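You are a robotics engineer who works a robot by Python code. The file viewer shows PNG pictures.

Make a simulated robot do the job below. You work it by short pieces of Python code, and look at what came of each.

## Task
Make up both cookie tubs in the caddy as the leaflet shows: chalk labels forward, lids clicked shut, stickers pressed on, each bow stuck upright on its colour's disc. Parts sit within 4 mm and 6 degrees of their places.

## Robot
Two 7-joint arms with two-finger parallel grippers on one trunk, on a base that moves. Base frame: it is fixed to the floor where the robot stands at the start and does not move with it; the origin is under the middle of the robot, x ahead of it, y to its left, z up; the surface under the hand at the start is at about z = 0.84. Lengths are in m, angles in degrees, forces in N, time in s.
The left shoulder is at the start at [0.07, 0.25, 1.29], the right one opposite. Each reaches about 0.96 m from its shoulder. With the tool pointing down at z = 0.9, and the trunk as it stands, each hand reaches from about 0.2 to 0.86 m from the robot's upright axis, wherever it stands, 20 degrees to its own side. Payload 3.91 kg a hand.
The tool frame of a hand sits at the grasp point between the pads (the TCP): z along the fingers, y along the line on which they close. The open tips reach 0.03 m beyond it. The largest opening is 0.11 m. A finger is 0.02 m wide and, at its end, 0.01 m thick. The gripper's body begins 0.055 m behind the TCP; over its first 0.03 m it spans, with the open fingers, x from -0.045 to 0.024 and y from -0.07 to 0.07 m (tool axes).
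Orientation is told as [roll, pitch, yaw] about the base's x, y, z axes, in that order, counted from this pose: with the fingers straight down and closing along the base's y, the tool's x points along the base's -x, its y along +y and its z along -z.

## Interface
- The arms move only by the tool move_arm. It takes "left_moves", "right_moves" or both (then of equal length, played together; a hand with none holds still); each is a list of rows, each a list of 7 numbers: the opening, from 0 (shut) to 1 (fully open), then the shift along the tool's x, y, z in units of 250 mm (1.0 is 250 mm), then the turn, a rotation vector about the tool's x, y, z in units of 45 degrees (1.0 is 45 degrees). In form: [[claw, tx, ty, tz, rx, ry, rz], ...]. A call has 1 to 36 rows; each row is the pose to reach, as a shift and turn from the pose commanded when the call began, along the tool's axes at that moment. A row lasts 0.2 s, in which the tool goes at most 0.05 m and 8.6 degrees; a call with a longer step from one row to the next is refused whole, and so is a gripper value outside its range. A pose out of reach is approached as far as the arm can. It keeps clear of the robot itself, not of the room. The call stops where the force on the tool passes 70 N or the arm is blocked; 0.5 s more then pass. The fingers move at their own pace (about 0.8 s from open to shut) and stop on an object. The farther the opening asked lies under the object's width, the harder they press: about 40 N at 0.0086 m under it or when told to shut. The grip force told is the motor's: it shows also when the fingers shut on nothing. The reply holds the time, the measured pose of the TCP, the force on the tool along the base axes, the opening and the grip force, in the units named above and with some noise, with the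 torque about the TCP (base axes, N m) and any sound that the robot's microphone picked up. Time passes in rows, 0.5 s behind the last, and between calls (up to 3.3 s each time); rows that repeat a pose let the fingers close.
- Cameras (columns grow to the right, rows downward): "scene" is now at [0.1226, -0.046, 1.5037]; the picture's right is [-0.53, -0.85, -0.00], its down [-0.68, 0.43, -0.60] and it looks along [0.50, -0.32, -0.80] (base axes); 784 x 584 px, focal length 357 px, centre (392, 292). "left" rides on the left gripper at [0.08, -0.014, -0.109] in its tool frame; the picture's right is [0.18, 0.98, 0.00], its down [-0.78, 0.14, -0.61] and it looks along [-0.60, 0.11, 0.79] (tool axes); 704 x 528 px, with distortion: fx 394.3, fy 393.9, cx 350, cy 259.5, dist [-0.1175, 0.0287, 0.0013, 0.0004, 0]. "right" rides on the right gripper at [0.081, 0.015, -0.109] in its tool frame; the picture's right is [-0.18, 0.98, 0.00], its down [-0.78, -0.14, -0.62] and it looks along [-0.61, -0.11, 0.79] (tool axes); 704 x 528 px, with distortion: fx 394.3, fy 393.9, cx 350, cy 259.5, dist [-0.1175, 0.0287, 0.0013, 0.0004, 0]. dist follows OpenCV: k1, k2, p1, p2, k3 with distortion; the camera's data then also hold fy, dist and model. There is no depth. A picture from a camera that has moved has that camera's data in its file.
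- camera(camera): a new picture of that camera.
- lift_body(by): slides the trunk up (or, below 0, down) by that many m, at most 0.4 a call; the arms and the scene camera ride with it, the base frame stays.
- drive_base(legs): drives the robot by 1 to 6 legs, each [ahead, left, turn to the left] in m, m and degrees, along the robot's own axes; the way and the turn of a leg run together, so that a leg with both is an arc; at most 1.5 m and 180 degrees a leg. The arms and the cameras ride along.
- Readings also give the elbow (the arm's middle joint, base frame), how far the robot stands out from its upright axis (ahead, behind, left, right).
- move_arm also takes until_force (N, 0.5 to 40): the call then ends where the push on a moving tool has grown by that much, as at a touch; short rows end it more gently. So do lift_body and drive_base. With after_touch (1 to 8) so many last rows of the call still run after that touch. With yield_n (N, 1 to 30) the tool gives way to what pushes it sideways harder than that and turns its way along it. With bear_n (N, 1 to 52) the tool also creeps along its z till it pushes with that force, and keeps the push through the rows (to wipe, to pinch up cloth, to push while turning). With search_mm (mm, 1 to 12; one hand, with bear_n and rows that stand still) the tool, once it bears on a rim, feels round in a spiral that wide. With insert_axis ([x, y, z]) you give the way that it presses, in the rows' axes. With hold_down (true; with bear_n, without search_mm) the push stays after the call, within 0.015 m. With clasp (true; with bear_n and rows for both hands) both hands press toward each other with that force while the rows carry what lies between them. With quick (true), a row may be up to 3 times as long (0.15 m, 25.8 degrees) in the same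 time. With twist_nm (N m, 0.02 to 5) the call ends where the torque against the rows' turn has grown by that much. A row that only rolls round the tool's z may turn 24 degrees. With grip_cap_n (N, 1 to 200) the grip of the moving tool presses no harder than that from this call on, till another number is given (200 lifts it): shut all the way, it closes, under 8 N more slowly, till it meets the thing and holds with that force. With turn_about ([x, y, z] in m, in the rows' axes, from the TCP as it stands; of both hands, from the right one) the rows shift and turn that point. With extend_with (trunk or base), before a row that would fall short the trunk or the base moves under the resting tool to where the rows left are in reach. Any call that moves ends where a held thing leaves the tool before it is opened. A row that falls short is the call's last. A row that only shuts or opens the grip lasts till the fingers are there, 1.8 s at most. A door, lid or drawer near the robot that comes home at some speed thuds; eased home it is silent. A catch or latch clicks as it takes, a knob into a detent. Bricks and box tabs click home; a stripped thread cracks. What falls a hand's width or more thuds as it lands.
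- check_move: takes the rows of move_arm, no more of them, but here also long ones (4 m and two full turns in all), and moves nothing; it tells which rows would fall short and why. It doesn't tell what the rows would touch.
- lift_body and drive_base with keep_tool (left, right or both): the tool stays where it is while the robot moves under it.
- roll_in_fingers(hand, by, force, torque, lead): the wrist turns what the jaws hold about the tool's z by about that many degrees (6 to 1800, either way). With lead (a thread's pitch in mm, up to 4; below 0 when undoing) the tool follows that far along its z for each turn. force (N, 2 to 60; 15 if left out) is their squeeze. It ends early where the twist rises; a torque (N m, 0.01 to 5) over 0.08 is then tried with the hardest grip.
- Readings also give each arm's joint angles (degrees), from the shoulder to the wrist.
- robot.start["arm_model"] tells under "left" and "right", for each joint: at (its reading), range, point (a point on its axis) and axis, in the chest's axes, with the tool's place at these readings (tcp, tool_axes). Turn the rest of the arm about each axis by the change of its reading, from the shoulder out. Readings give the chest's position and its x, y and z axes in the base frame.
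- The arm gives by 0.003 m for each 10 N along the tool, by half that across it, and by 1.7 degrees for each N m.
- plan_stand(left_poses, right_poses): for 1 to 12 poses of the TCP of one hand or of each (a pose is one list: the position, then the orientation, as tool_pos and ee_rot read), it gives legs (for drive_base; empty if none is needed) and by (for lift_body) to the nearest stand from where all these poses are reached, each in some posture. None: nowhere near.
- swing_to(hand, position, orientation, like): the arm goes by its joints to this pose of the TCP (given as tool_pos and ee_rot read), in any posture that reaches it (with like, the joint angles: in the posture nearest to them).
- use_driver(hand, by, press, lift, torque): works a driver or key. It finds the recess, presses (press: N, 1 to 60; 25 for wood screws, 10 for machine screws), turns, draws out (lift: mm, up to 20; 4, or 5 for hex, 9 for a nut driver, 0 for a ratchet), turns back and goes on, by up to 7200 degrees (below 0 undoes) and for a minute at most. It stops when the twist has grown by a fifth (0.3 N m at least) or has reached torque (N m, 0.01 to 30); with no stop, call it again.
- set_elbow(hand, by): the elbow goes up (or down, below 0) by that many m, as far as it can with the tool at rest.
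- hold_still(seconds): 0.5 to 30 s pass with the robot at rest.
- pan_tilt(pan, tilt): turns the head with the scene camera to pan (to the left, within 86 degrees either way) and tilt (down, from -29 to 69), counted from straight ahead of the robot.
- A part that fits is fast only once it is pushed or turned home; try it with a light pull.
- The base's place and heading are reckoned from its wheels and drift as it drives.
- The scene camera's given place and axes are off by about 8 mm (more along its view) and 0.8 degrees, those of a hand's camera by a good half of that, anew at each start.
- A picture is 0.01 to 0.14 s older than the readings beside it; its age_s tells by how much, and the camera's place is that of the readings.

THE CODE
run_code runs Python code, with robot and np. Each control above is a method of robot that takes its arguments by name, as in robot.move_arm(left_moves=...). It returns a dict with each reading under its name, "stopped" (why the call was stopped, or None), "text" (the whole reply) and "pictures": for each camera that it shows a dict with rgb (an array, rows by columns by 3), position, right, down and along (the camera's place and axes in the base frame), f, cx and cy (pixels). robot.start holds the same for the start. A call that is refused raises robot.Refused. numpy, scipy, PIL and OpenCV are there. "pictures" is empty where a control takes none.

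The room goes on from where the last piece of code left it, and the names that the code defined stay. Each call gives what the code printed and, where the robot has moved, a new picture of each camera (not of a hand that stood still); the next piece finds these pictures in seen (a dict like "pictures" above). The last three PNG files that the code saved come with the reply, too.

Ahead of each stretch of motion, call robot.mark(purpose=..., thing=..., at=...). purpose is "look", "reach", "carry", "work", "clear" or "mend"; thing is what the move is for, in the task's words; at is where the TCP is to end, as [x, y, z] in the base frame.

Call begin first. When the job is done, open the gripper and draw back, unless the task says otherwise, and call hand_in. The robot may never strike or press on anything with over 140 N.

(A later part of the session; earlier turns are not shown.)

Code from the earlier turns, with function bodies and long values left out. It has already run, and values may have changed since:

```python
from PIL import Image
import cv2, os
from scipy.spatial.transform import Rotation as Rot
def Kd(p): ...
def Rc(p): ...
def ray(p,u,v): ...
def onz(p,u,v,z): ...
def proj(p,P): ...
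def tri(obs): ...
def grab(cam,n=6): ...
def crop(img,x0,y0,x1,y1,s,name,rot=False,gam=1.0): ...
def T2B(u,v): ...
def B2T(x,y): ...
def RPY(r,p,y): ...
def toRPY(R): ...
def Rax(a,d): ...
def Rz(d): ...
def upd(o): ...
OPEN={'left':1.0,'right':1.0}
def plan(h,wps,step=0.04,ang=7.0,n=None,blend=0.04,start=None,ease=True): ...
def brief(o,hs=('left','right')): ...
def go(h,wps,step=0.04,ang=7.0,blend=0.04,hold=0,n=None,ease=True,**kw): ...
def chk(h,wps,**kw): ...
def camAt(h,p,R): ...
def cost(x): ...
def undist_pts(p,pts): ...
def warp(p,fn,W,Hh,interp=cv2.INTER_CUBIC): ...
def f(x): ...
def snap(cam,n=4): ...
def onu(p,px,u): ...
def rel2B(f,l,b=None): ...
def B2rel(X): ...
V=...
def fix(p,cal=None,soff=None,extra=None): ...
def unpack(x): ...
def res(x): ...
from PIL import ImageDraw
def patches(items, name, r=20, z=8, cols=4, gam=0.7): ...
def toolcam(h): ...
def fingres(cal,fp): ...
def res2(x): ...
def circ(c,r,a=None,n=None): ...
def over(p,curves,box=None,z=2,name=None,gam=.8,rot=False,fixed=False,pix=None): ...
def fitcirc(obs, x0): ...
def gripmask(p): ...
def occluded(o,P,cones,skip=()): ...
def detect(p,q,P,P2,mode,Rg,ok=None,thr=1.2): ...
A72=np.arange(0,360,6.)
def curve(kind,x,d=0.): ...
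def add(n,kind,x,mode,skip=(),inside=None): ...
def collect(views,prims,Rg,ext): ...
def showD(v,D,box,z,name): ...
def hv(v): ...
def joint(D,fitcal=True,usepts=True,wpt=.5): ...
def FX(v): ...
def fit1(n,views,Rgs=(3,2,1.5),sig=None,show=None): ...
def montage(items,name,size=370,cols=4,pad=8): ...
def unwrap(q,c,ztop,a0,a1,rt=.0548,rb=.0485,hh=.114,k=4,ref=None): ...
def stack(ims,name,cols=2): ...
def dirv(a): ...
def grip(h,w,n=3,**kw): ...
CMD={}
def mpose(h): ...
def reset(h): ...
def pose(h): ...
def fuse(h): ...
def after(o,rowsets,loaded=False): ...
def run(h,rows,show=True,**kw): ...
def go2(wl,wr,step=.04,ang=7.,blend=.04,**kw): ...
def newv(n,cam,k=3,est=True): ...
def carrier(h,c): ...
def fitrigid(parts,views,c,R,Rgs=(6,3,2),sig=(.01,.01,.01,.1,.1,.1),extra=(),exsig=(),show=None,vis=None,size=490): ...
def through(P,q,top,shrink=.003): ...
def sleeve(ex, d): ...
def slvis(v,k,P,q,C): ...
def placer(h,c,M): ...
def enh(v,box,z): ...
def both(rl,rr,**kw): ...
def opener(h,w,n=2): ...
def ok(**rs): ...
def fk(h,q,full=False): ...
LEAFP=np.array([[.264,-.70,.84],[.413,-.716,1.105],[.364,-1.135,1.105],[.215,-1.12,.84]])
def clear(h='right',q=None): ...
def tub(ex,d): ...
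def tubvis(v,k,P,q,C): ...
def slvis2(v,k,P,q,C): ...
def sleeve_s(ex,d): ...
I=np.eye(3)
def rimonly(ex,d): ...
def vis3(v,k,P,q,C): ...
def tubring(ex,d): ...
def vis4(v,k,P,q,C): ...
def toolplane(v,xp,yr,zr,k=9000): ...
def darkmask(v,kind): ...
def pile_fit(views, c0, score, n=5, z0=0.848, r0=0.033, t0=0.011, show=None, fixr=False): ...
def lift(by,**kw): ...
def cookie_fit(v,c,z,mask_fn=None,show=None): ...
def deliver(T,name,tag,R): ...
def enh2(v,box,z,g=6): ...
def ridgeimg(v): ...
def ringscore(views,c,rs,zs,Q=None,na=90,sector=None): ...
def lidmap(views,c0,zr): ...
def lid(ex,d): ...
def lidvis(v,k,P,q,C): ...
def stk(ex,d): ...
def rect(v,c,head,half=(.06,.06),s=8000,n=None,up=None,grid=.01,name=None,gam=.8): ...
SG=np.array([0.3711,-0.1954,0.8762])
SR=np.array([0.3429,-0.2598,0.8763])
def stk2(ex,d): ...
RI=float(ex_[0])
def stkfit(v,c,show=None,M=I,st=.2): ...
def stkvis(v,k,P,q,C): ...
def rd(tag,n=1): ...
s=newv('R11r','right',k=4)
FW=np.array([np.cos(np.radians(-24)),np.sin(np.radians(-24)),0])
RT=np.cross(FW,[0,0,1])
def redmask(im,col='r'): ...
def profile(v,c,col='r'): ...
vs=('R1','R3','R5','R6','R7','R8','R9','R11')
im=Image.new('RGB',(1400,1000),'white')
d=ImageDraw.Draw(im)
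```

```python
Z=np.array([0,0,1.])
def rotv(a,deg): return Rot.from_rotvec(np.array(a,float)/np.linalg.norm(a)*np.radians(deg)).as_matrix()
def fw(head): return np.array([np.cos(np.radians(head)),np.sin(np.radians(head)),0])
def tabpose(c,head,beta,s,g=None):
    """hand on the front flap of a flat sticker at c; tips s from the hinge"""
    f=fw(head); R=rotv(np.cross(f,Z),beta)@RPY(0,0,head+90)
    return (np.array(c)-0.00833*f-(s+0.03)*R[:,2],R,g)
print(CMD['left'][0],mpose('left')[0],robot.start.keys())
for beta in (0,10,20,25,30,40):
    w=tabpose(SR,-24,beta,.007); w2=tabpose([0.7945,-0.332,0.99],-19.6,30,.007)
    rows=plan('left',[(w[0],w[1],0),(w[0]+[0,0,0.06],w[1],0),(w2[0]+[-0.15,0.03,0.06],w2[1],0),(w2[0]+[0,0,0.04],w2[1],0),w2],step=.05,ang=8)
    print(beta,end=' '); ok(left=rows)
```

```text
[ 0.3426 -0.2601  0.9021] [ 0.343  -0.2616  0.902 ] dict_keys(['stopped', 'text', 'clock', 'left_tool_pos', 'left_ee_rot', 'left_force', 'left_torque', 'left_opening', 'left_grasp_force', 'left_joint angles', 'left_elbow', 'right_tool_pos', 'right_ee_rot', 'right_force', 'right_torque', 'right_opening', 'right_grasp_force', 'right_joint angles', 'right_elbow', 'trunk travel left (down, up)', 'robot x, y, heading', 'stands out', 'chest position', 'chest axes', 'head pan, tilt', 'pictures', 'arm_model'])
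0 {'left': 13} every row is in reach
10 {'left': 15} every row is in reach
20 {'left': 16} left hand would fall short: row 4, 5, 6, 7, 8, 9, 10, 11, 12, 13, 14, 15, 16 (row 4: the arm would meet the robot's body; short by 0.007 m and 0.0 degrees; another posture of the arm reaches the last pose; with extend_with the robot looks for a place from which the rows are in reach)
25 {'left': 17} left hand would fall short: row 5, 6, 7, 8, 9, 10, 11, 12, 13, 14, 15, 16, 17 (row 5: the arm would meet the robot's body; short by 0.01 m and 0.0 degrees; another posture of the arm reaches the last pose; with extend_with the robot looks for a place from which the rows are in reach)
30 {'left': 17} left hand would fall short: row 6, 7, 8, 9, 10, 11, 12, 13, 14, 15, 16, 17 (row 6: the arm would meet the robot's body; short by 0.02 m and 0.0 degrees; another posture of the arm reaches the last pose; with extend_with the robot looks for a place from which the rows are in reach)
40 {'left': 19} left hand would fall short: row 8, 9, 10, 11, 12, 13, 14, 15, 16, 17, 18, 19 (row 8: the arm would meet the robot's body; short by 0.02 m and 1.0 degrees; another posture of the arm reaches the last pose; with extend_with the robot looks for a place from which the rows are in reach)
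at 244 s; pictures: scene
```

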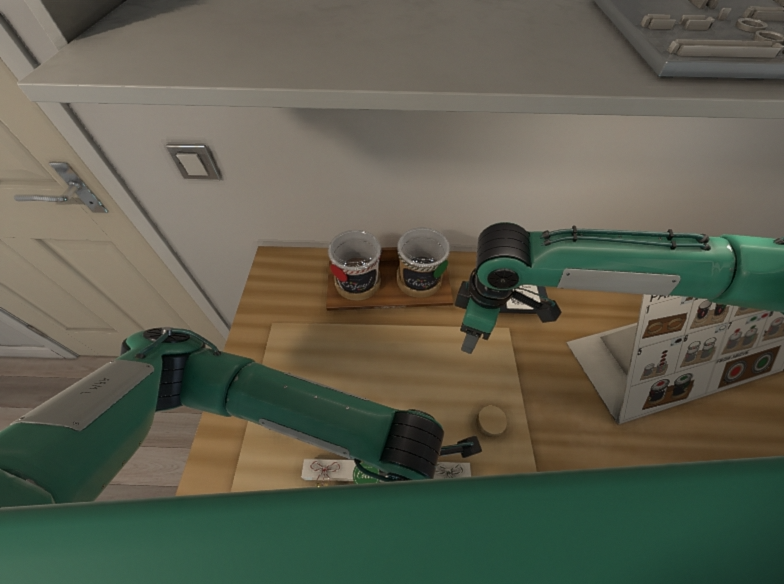

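```python
SRc=np.array([0.3425,-0.2600,0.8763])
def tippose(c,head,beta,y,z,g=None):
    f=fw(head); R=rotv(np.cross(f,Z),beta)@RPY(0,0,head+90)
    return (np.array(c)+y*1e-3*f+z*1e-3*Z-0.03*R[:,2],R,g)
def torows(h,poses):
    p0,Rs=pose(h); rows=[]; g=OPEN[h]
    for p,R,w in poses:
        if w is not None: g=min(1,w/0.11)
        rows.append([float(g),*map(float,Rs.T@(p-p0)/.25),*map(float,Rot.from_matrix(Rs.T@R).as_rotvec(degrees=True)/45)])
    return rows
ps=[tippose(SRc,-24,b,y,z,w) for b,y,z,w in ((0,0,0,.043),(2,0,3.5,.038),(5,-1,4.5,.030),(8,-4,5.5,.022),(11,-7.5,6.3,.015),(12,-9.8,6.8,.010),(12,-9.8,6.8,.010))]
rows=torows('left',ps)
if ok(left=rows):
    robot.mark(purpose='reach',thing='pinch the red sticker\'s free edge',at=[float(x) for x in ps[-1][0]])
    o=run('left',rows,grip_cap_n=20)
newv('S0l','left',k=3)
over(V['S0l'],[],box=(250,100,470,300),z=5,name='a.png')
```

```text
{'left': 7} every row is in reach
t 245.5 stopped: None
left [0.3289, -0.2546, 0.9147] [-12.2, 0.2, 66.1] F [-0.4, -0.4, 1.1] T [-0.02, 0.0, 0.0] open 0.0071 grip 0.6 q [49.7, 7.0, -113.8, 122.6, -149.2, 97.3, 28.4] elb [0.5776, -0.0048, 1.1051]
  > left joints allow a turn about the tool's z of: [240.0, -160.0]
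  > stops so far: 1
  est [ 0.3281 -0.2538  0.913 ] [-12.1   0.   66. ]
at 245 s; pictures: scene, left, a.png
```

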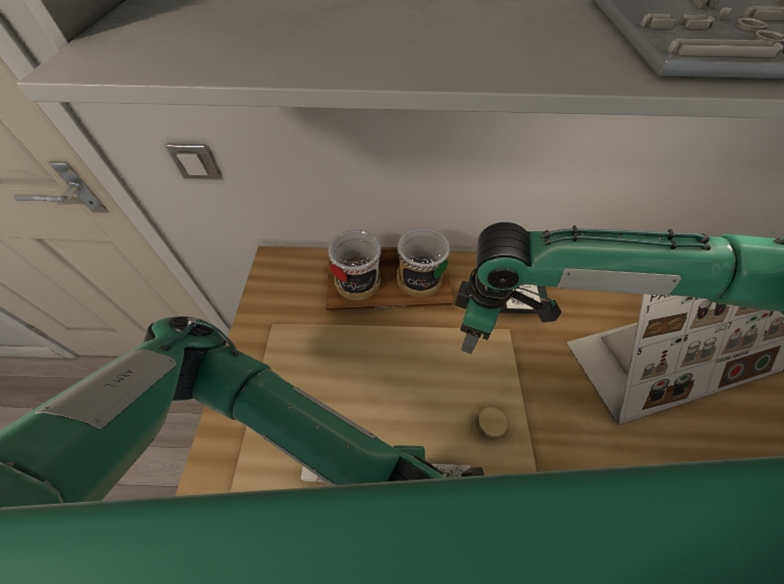

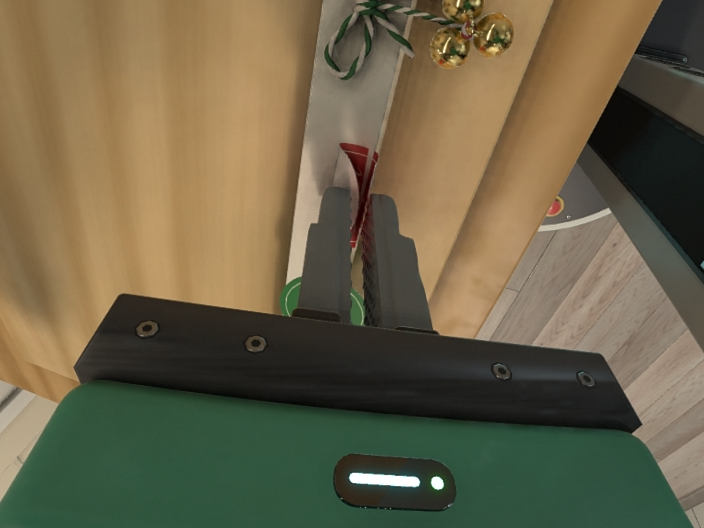

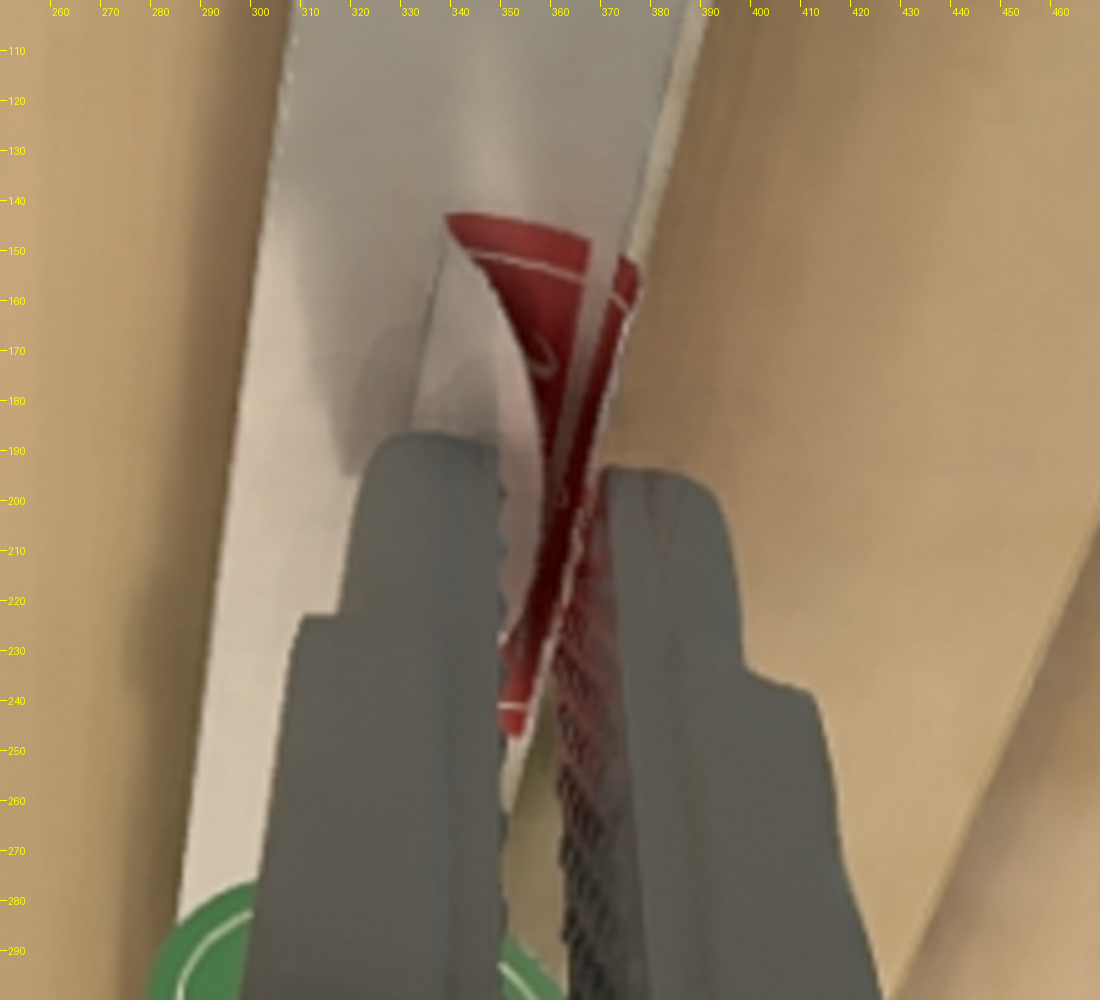

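```python
def stkpts(c,head,a1,a2,n=40):
    """outline of the three-strip sticker, front flap raised by a1, back flap by a2"""
    f=fw(head); r=np.cross(f,Z); t=np.linspace(0,2*np.pi,120,endpoint=False); x=.025*np.cos(t); y=.025*np.sin(t); h=.025/3
    yy=np.where(y>h,h+(y-h)*np.cos(np.radians(a2)),np.where(y<-h,-h+(y+h)*np.cos(np.radians(a1)),y))
    zz=np.where(y>h,(y-h)*np.sin(np.radians(a2)),np.where(y<-h,-(y+h)*np.sin(np.radians(a1)),0))
    return np.array(c)+np.outer(x,r)+np.outer(yy,f)+np.outer(zz,Z)
over(V['S0l'],[stkpts(SRc,-24,72,130),circ(SG,.025,A72)],box=(260,110,430,330),z=5,name='a.png')
sg,_,_=fitrigid(stk2,['S0l'],SG,I,extra=[RI],exsig=[1e-5],sig=(.01,.01,.005,.002,.002,1e-4),Rgs=(6,3,2))
```

```text
c [ 0.3706 -0.1974  0.8758] axis [ 0. -0.  1.] heading 0.0 ex [0.0215] sd mm/deg [3.  3.4 4.4] [0.1 0.1 0. ] [0.] cost 3.6 [('S0l', 0, 7)]
at 245 s; pictures: a.png
```

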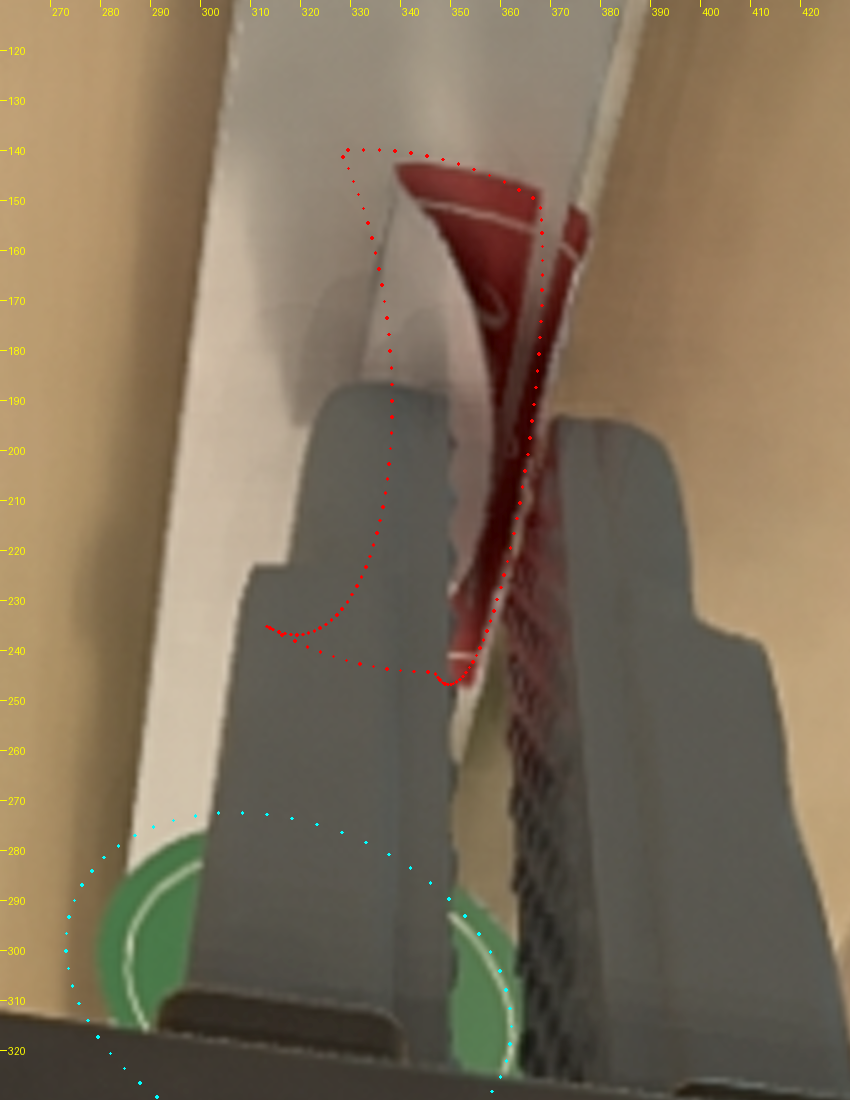

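```python
p,R=CMD['left']
rows=torows('left',[(p-FW*0.002,R,0.006),(p-FW*0.003,R,0.0),(p-FW*0.003,R,0.0),(p-FW*0.003,R,0.0)])
o=run('left',rows,grip_cap_n=20)
newv('S1l','left',k=2,est=False)
a=over(V['S1l'],[],box=(270,110,430,290),z=4)
robot.mark(purpose='work',thing='peel the red sticker off the bar',at=[float(x) for x in p-FW*0.003-R[:,2]*0.012])
o=run('left',[[0,0,0,-z/250,0,0,0] for z in (2,4,6,8,10,12,12)],until_force=14)
newv('S2l','left',k=2,est=False)
b=over(V['S2l'],[],box=(270,110,430,290),z=4)
im=Image.new('RGB',(1280,720)); im.paste(a,(0,0)); im.paste(b,(640,0)); im.save('a.png')
```

```text
t 246.4 stopped: None
left [0.3277, -0.2533, 0.9116] [-12.4, -0.1, 66.0] F [5.3, 0.4, -0.1] T [-0.07, -0.12, -0.04] open 0.0003 grip 9.1 q [51.1, 6.1, -115.4, 122.5, -148.4, 96.7, 30.3] elb [0.5822, -0.011, 1.1141]
  > left joints allow a turn about the tool's z of: [240.0, -160.0]
  > stops so far: 1
  est [ 0.3254 -0.2525  0.913 ] [-12.1   0.   66. ]
t 248.0 stopped: None
left [0.3246, -0.2511, 0.922] [-12.0, 0.0, 65.9] F [1.4, -0.5, -8.1] T [0.05, -0.03, -0.06] open 0.0003 grip 8.9 q [53.9, 4.6, -116.9, 123.9, -145.9, 96.1, 33.4] elb [0.5888, -0.0244, 1.1263]
  > left joints allow a turn about the tool's z of: [240.0, -160.0]
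  > stops so far: 1
  est [ 0.3231 -0.2515  0.9247] [-12.1   0.   66. ]
at 248 s; pictures: scene, left, a.png
```

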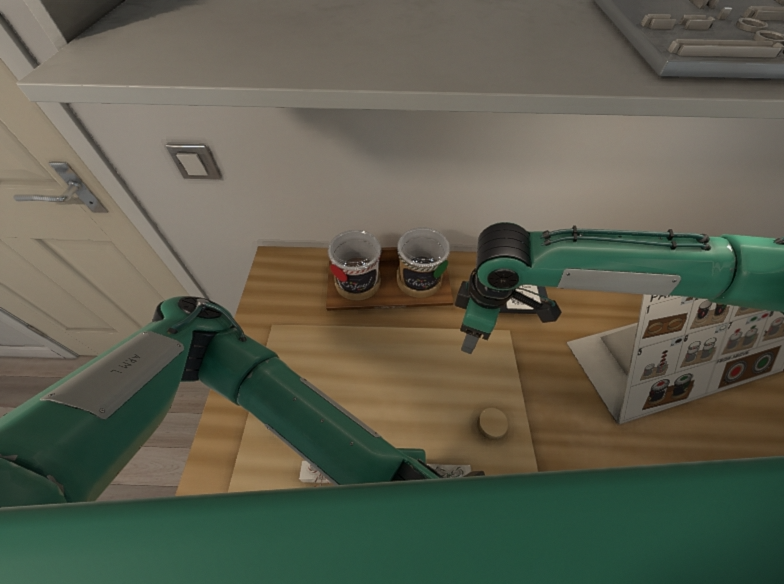

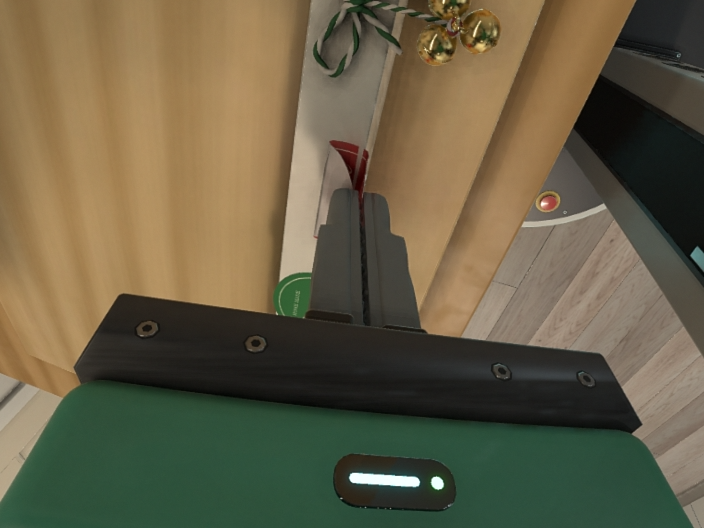

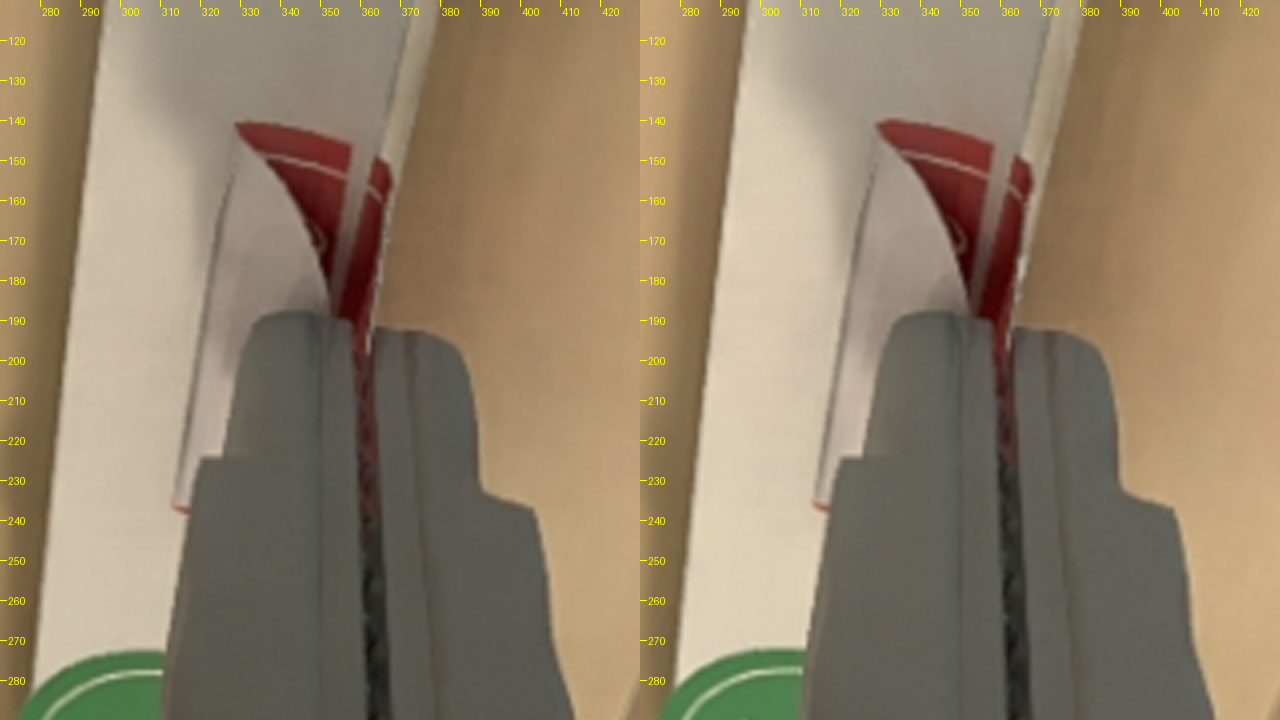

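```python
newv('S2s','scene'); newv('S2r','right')
a=V['S1l']['rgb'].astype(float); b=V['S2l']['rgb'].astype(float)
g1=a.mean(2); g2=b.mean(2); g2*=g1.mean()/g2.mean()
Image.fromarray(np.clip(np.stack([g1,g2,g2],-1),0,255).astype(np.uint8)).resize((1408,1056),Image.BICUBIC).save('a.png')
g1=V['Q0s']['rgb'].mean(2); g2=V['S2s']['rgb'].mean(2); g2*=g1.mean()/g2.mean()
Image.fromarray(np.clip(np.stack([g1,g2,g2],-1)*1.4,0,255).astype(np.uint8)).crop((150,200,650,520)).resize((1500,960),Image.BICUBIC).save('b.png')
g1=V['R11r']['rgb'].mean(2); g2=V['S2r']['rgb'].mean(2); g2*=g1.mean()/g2.mean()
Image.fromarray(np.clip(np.stack([g1,g2,g2],-1)*1.2,0,255).astype(np.uint8)).resize((1408,1056),Image.BICUBIC).save('c.png')
```

```text
at 248 s; pictures: a.png, b.png, c.png
```

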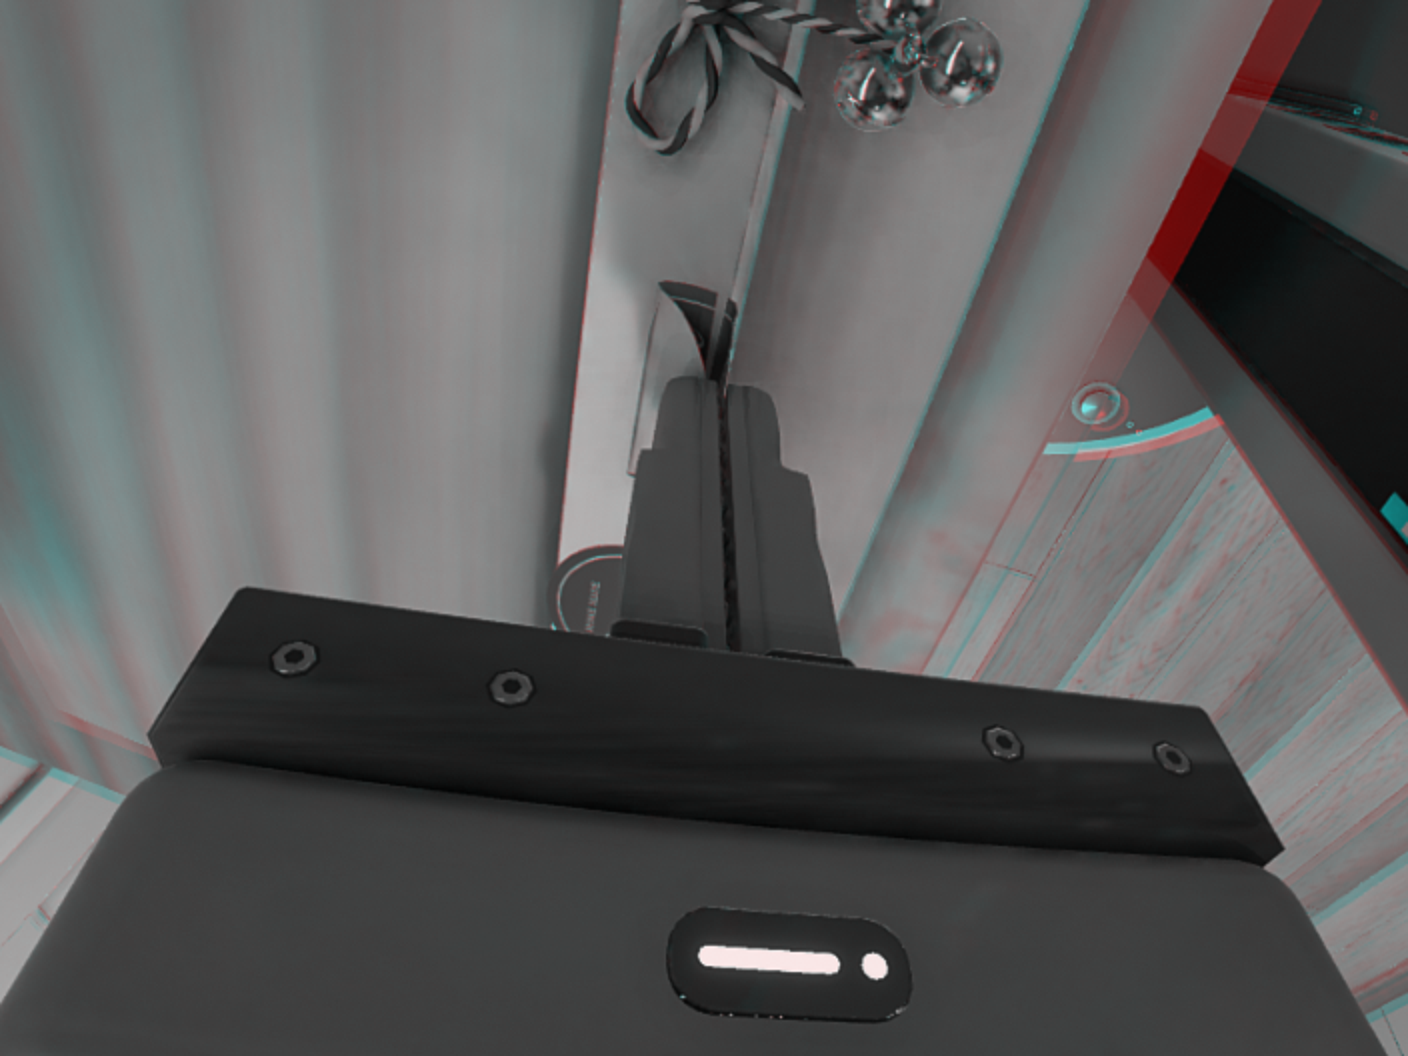

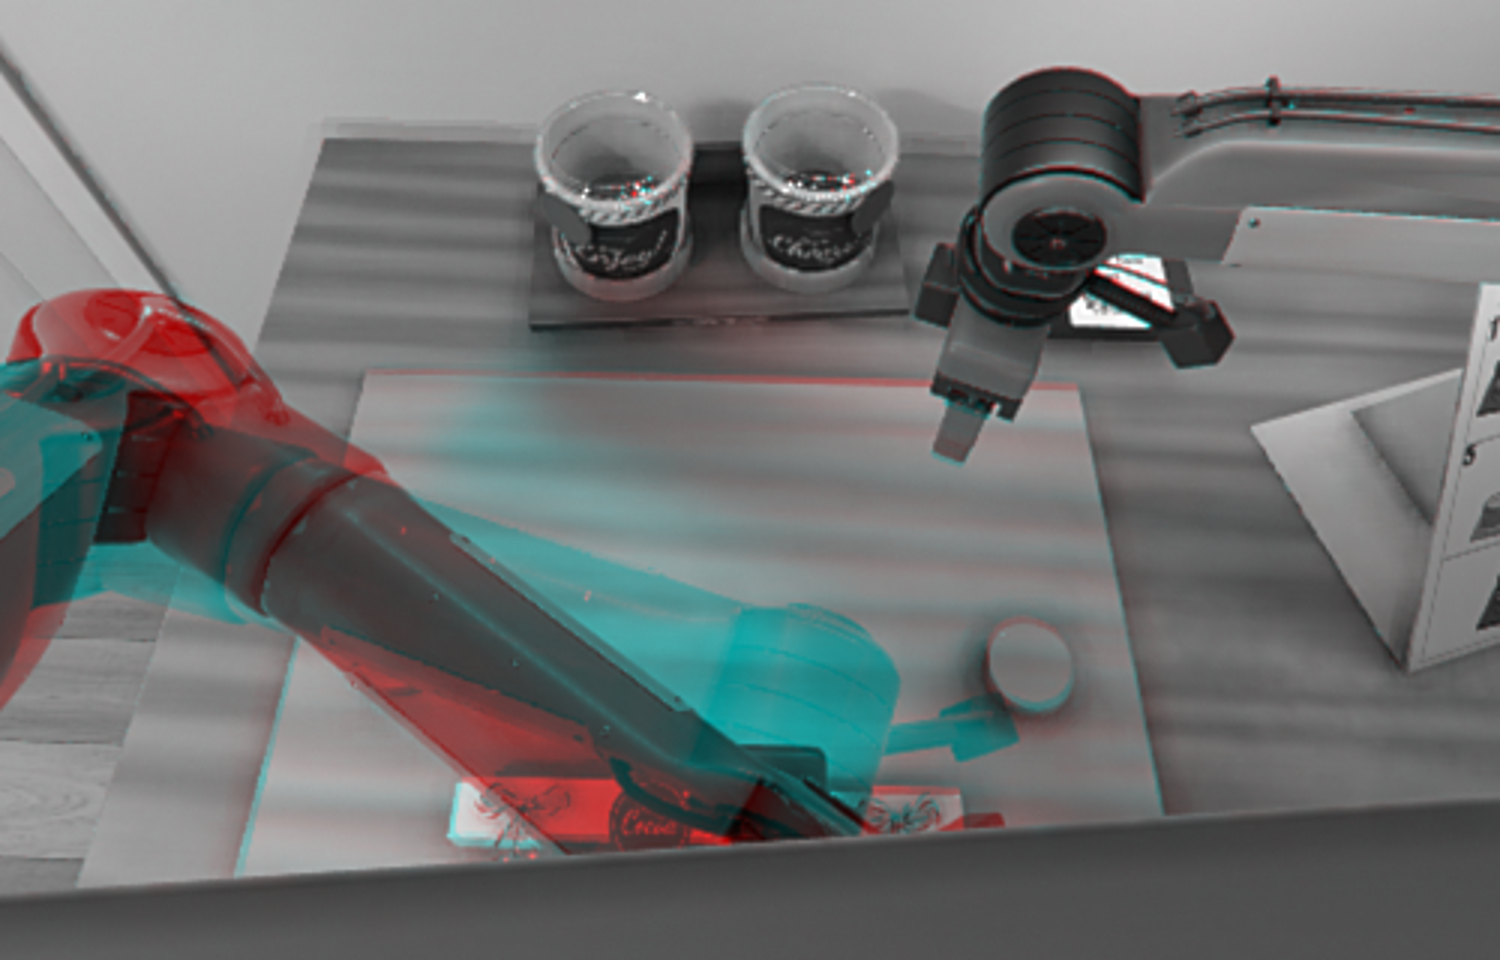

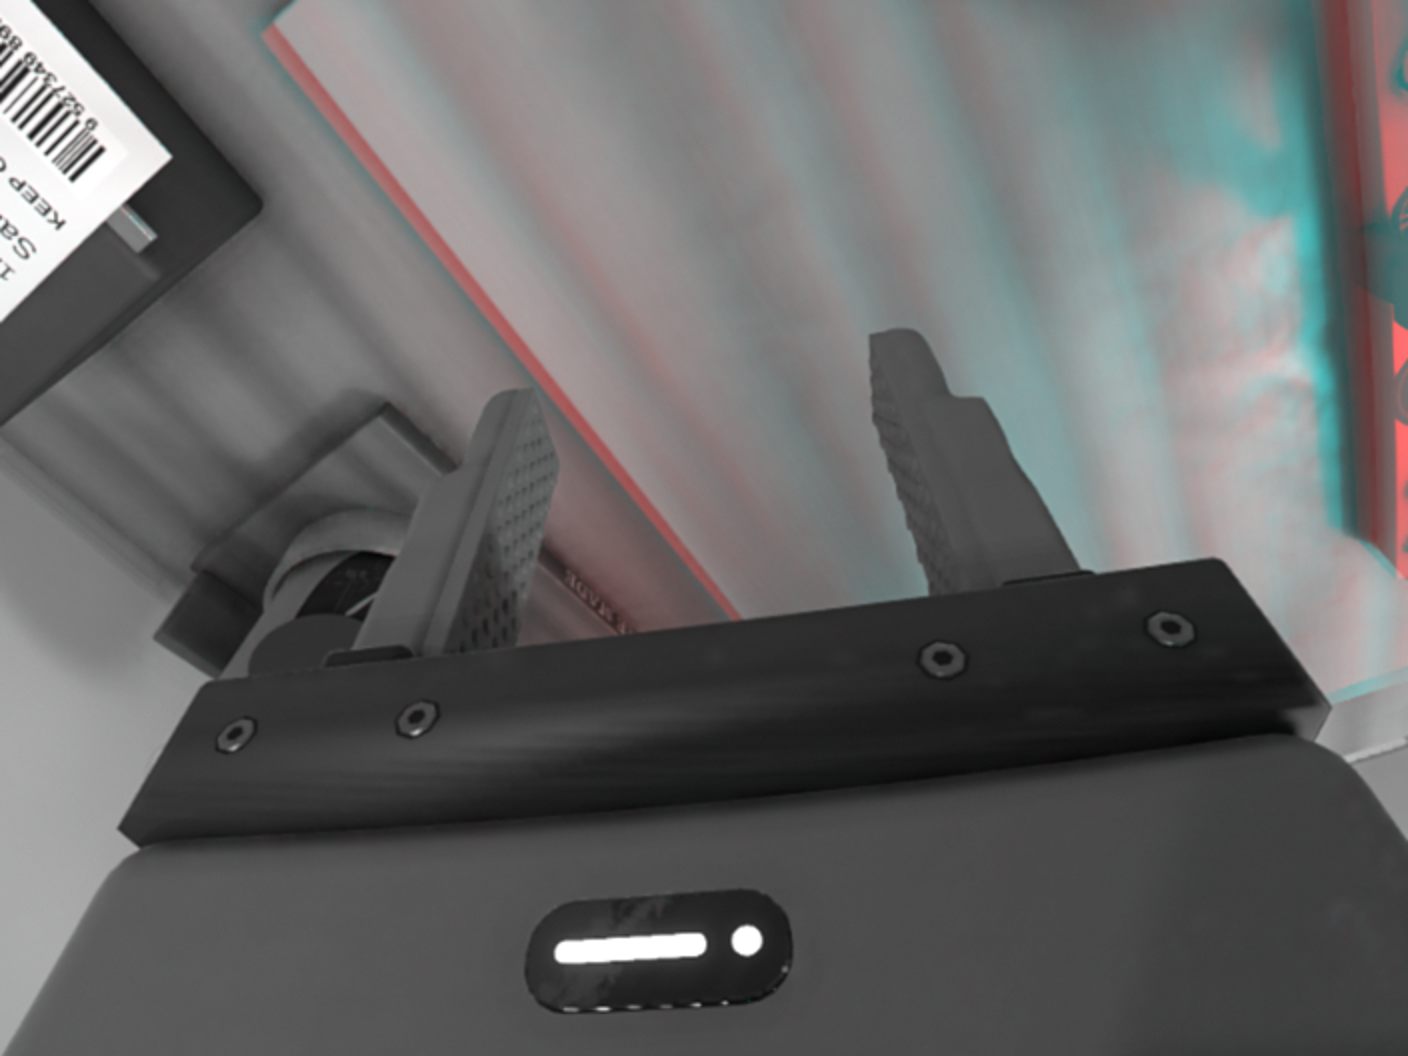

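```python
p=V['LF']; print(p['rgb'].shape,p['cam'])
Image.fromarray(p['rgb']).resize((p['rgb'].shape[1]*2,p['rgb'].shape[0]*2),Image.BICUBIC).save('a.png')
print(LEAFP)
import os; print(os.listdir('.'))
```

```text
(528, 704, 3) right
[[ 0.264 -0.7    0.84 ]
 [ 0.413 -0.716  1.105]
 [ 0.364 -1.135  1.105]
 [ 0.215 -1.12   0.84 ]]
['table.png', 'now.json', '.link', 'rD.png', 'leaf.png', '.new', 'a.png', '.mark', 'c.png', '.shown', 'leaf_r.png', 'printed.txt', 'gD.png', 'pics', 'b.png']
at 248 s; pictures: a.png
```

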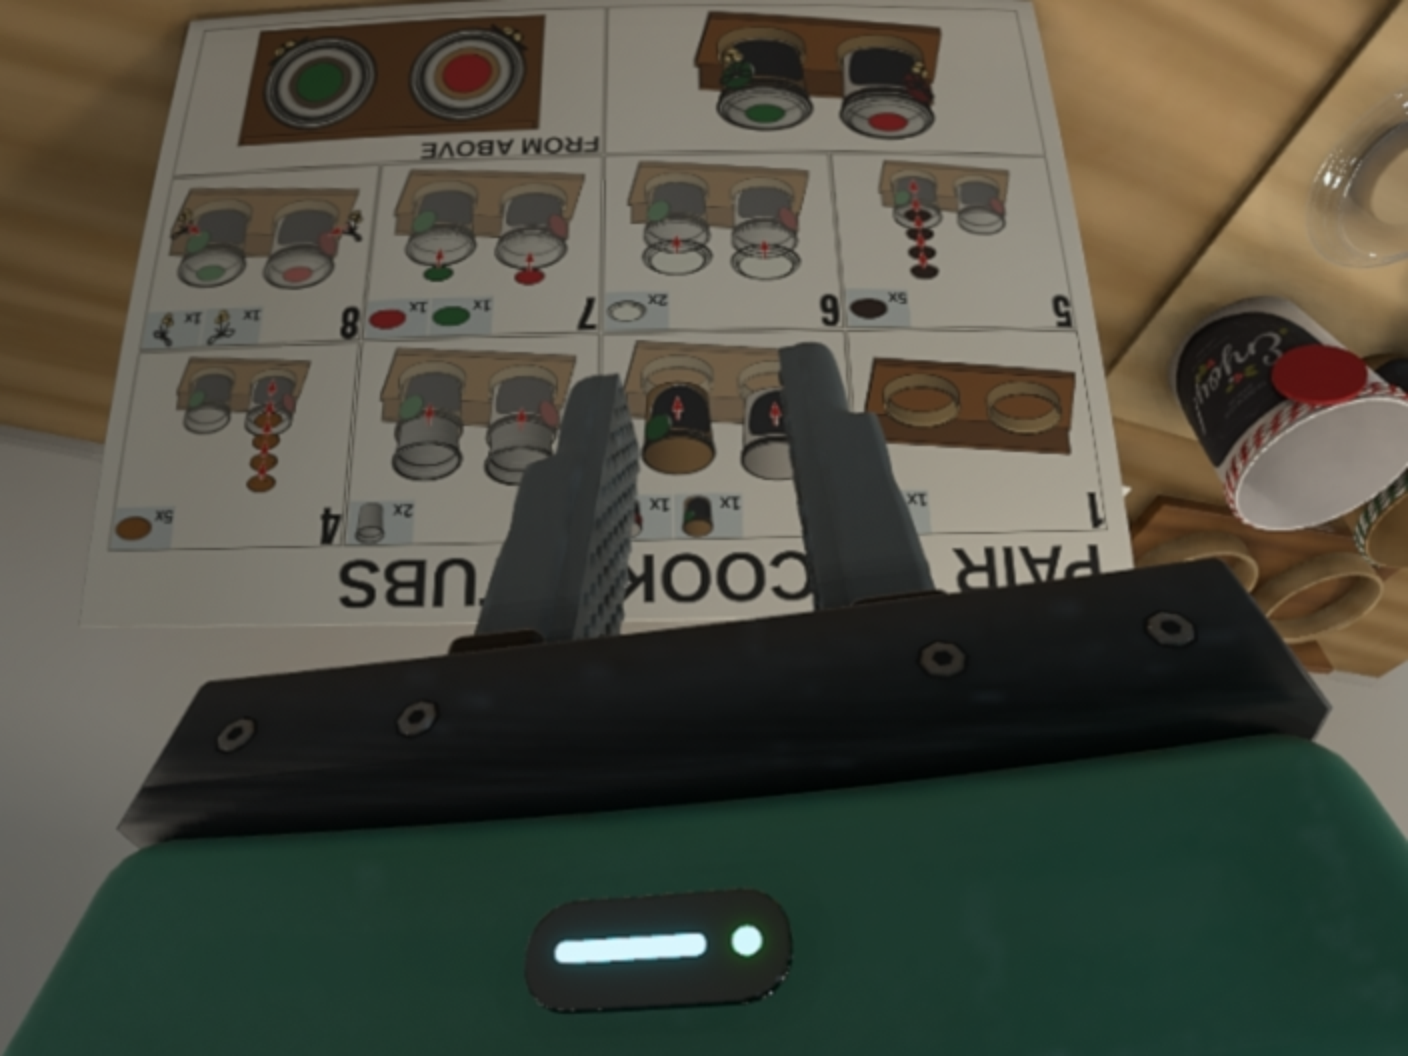

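```python
robot.mark(purpose='mend',thing='set the board down again',at=[0.3275,-0.2535,0.915])
o=run('left',[[0,0,-y/250,z/250,0,0,0] for y,z in ((.5,2.5),(1,5),(1.5,7.5),(2,9),(2,9))])
o=robot.hold_still(seconds=1.5); upd(o); brief(o,('left',))
newv('S3l','left',k=2,est=False)
over(V['S3l'],[],box=(270,110,430,290),z=4,name='a.png')
```

```text
t 249.1 stopped: None
left [0.3246, -0.2534, 0.9145] [-11.9, 0.0, 66.1] F [-3.0, 0.5, -9.1] T [0.02, 0.09, 0.01] open 0.0003 grip 9.0 q [53.7, 4.9, -117.2, 122.6, -146.2, 94.8, 32.7] elb [0.5903, -0.0197, 1.125]
  > left joints allow a turn about the tool's z of: [240.0, -160.0]
  > stops so far: 1
  est [ 0.3266 -0.2531  0.9164] [-12.1   0.   66. ]
t 250.6 stopped: None
left [0.3246, -0.2533, 0.9146] [-11.9, 0.0, 66.1] F [-1.6, 1.0, -8.4] T [0.06, 0.1, -0.06] open 0.0003 grip 9.1 q [53.7, 4.9, -117.2, 122.6, -146.2, 94.8, 32.7] elb [0.5903, -0.0197, 1.125]
  > stops so far: 1
at 251 s; pictures: scene, left, a.png
```

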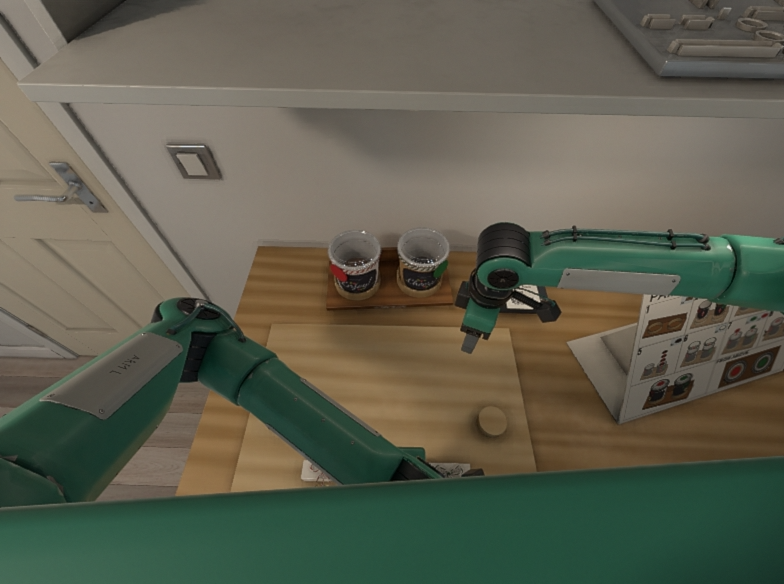

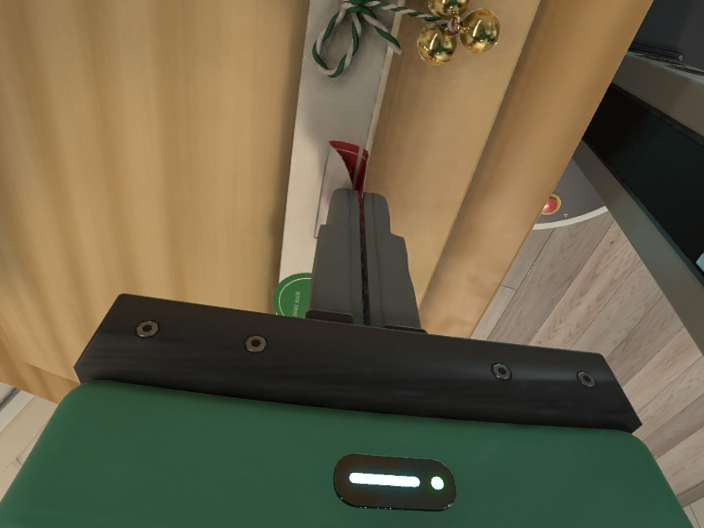

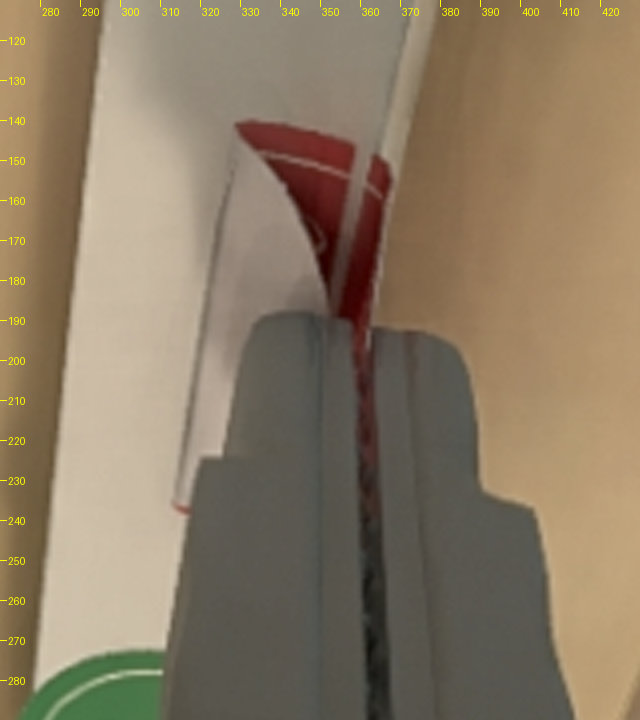

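```python
robot.mark(purpose='work',thing='peel the red sticker off the bar',at=[0.3265,-0.2535,0.912])
o=run('left',[[0,0,0,z/250,0,0,0] for z in (1.5,3,3)],grip_cap_n=200)
o=run('left',[[0,0,0,0,0,0,a/45] for a in (1,2,3,4,5,6,6)],twist_nm=0.35)
newv('S4l','left',k=2,est=False)
over(V['S4l'],[],box=(270,110,430,290),z=4,name='a.png')
```

```text
t 251.3 stopped: None
left [0.325, -0.2535, 0.9141] [-11.9, 0.0, 66.1] F [-3.4, 1.6, -2.7] T [0.06, 0.07, -0.03] open 0.0003 grip 9.1 q [53.7, 5.0, -117.2, 122.5, -146.2, 94.6, 32.6] elb [0.5903, -0.0197, 1.125]
  > left joints allow a turn about the tool's z of: [240.0, -160.0]
  > stops so far: 1
  est [ 0.3272 -0.2533  0.9134] [-12.1   0.   66. ]
t 254.6 stopped: None
left [0.327, -0.2534, 0.9146] [-12.1, -1.2, 60.2] F [-0.9, 0.5, 0.7] T [-0.03, -0.01, 0.0] open 0.0003 grip 8.7 q [55.4, 4.1, -118.5, 122.6, -145.4, 93.8, 28.2] elb [0.5962, -0.0296, 1.1358]
  > left joints allow a turn about the tool's z of: [230.0, -170.0]
  > stops so far: 1
  est [ 0.3271 -0.2533  0.9137] [-12.   -1.2  60.2]
at 255 s; pictures: scene, left, a.png
```

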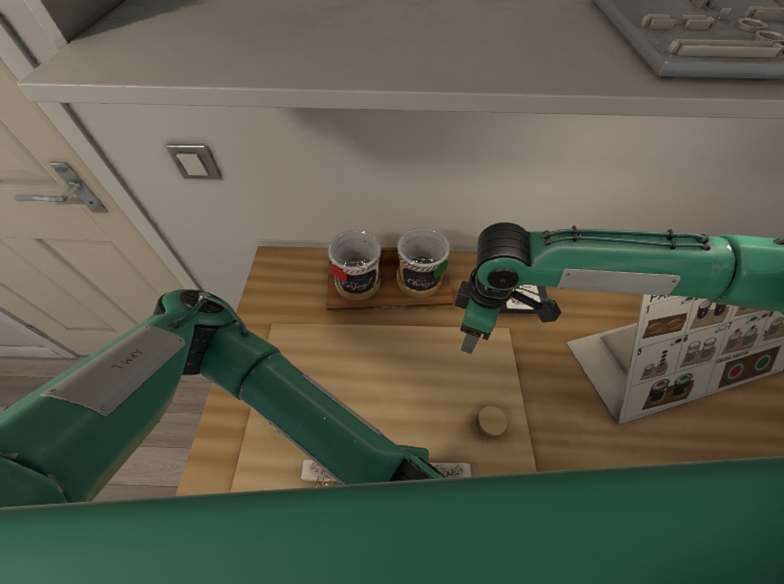

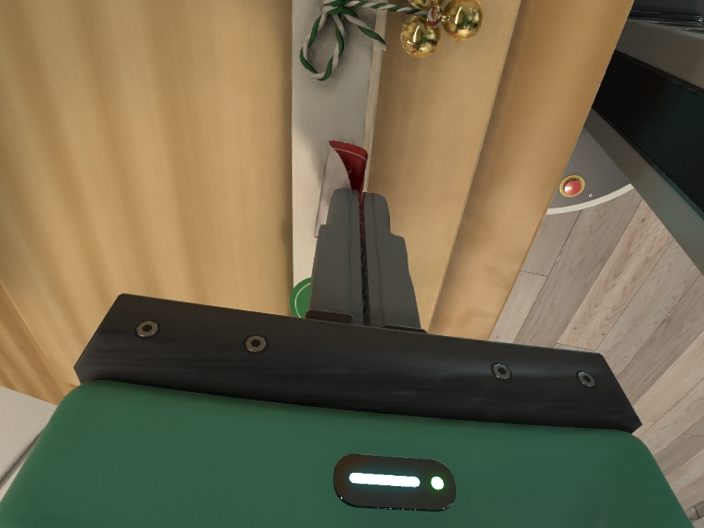

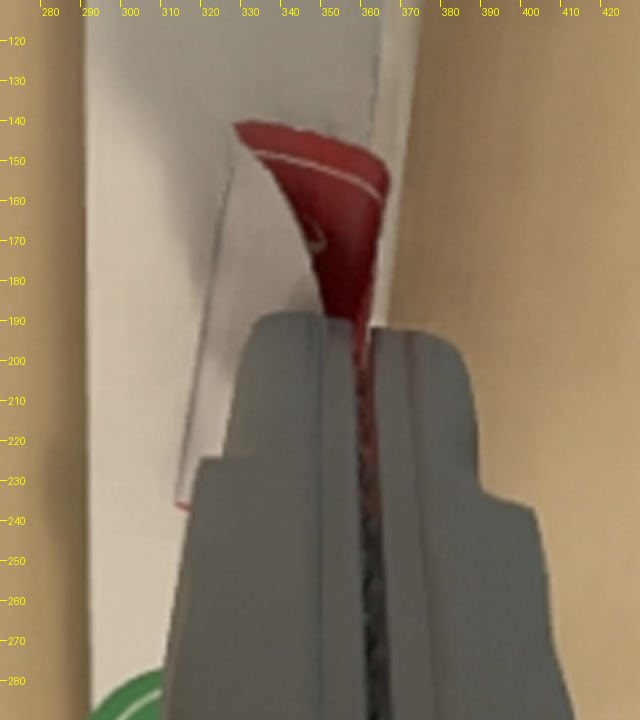

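```python
robot.mark(purpose='carry',thing='red sticker',at=[0.77,-0.323,1.03])
p,R=CMD['left']
R2=rotv(np.cross(fw(-22),Z),12)@RPY(0,0,68)
o=go('left',[(p+[0,0,0.012],R,None),(p+[0.004,-0.002,0.06],R2,None)],step=0.012,blend=.01,until_force=4)
newv('S5l','left',k=3)
over(V['S5l'],[],box=(250,60,470,290),z=4,name='a.png')
```

```text
(pose reset; off by [-0.0019  0.0016 -0.0211] 3.8 )
t 256.7 stopped: None
left [0.3292, -0.2537, 0.9526] [-12.3, -0.6, 64.3] F [-0.7, 0.7, -0.3] T [-0.01, -0.01, 0.0] open 0.0003 grip 9.1 q [56.4, 4.0, -114.2, 126.8, -142.1, 99.0, 32.3] elb [0.5952, -0.0349, 1.1399]
  > left hand out of reach, approached as far as the arm can: row 5 (row 5: the arm would meet the robot's body; short by 0.009 m and 2.0 degrees)
  > left joints allow a turn about the tool's z of: [230.0, -170.0]
  > stops so far: 1
  est [ 0.3292 -0.2537  0.9526] [-12.3  -0.6  64.3]
at 257 s; pictures: scene, left, a.png
```

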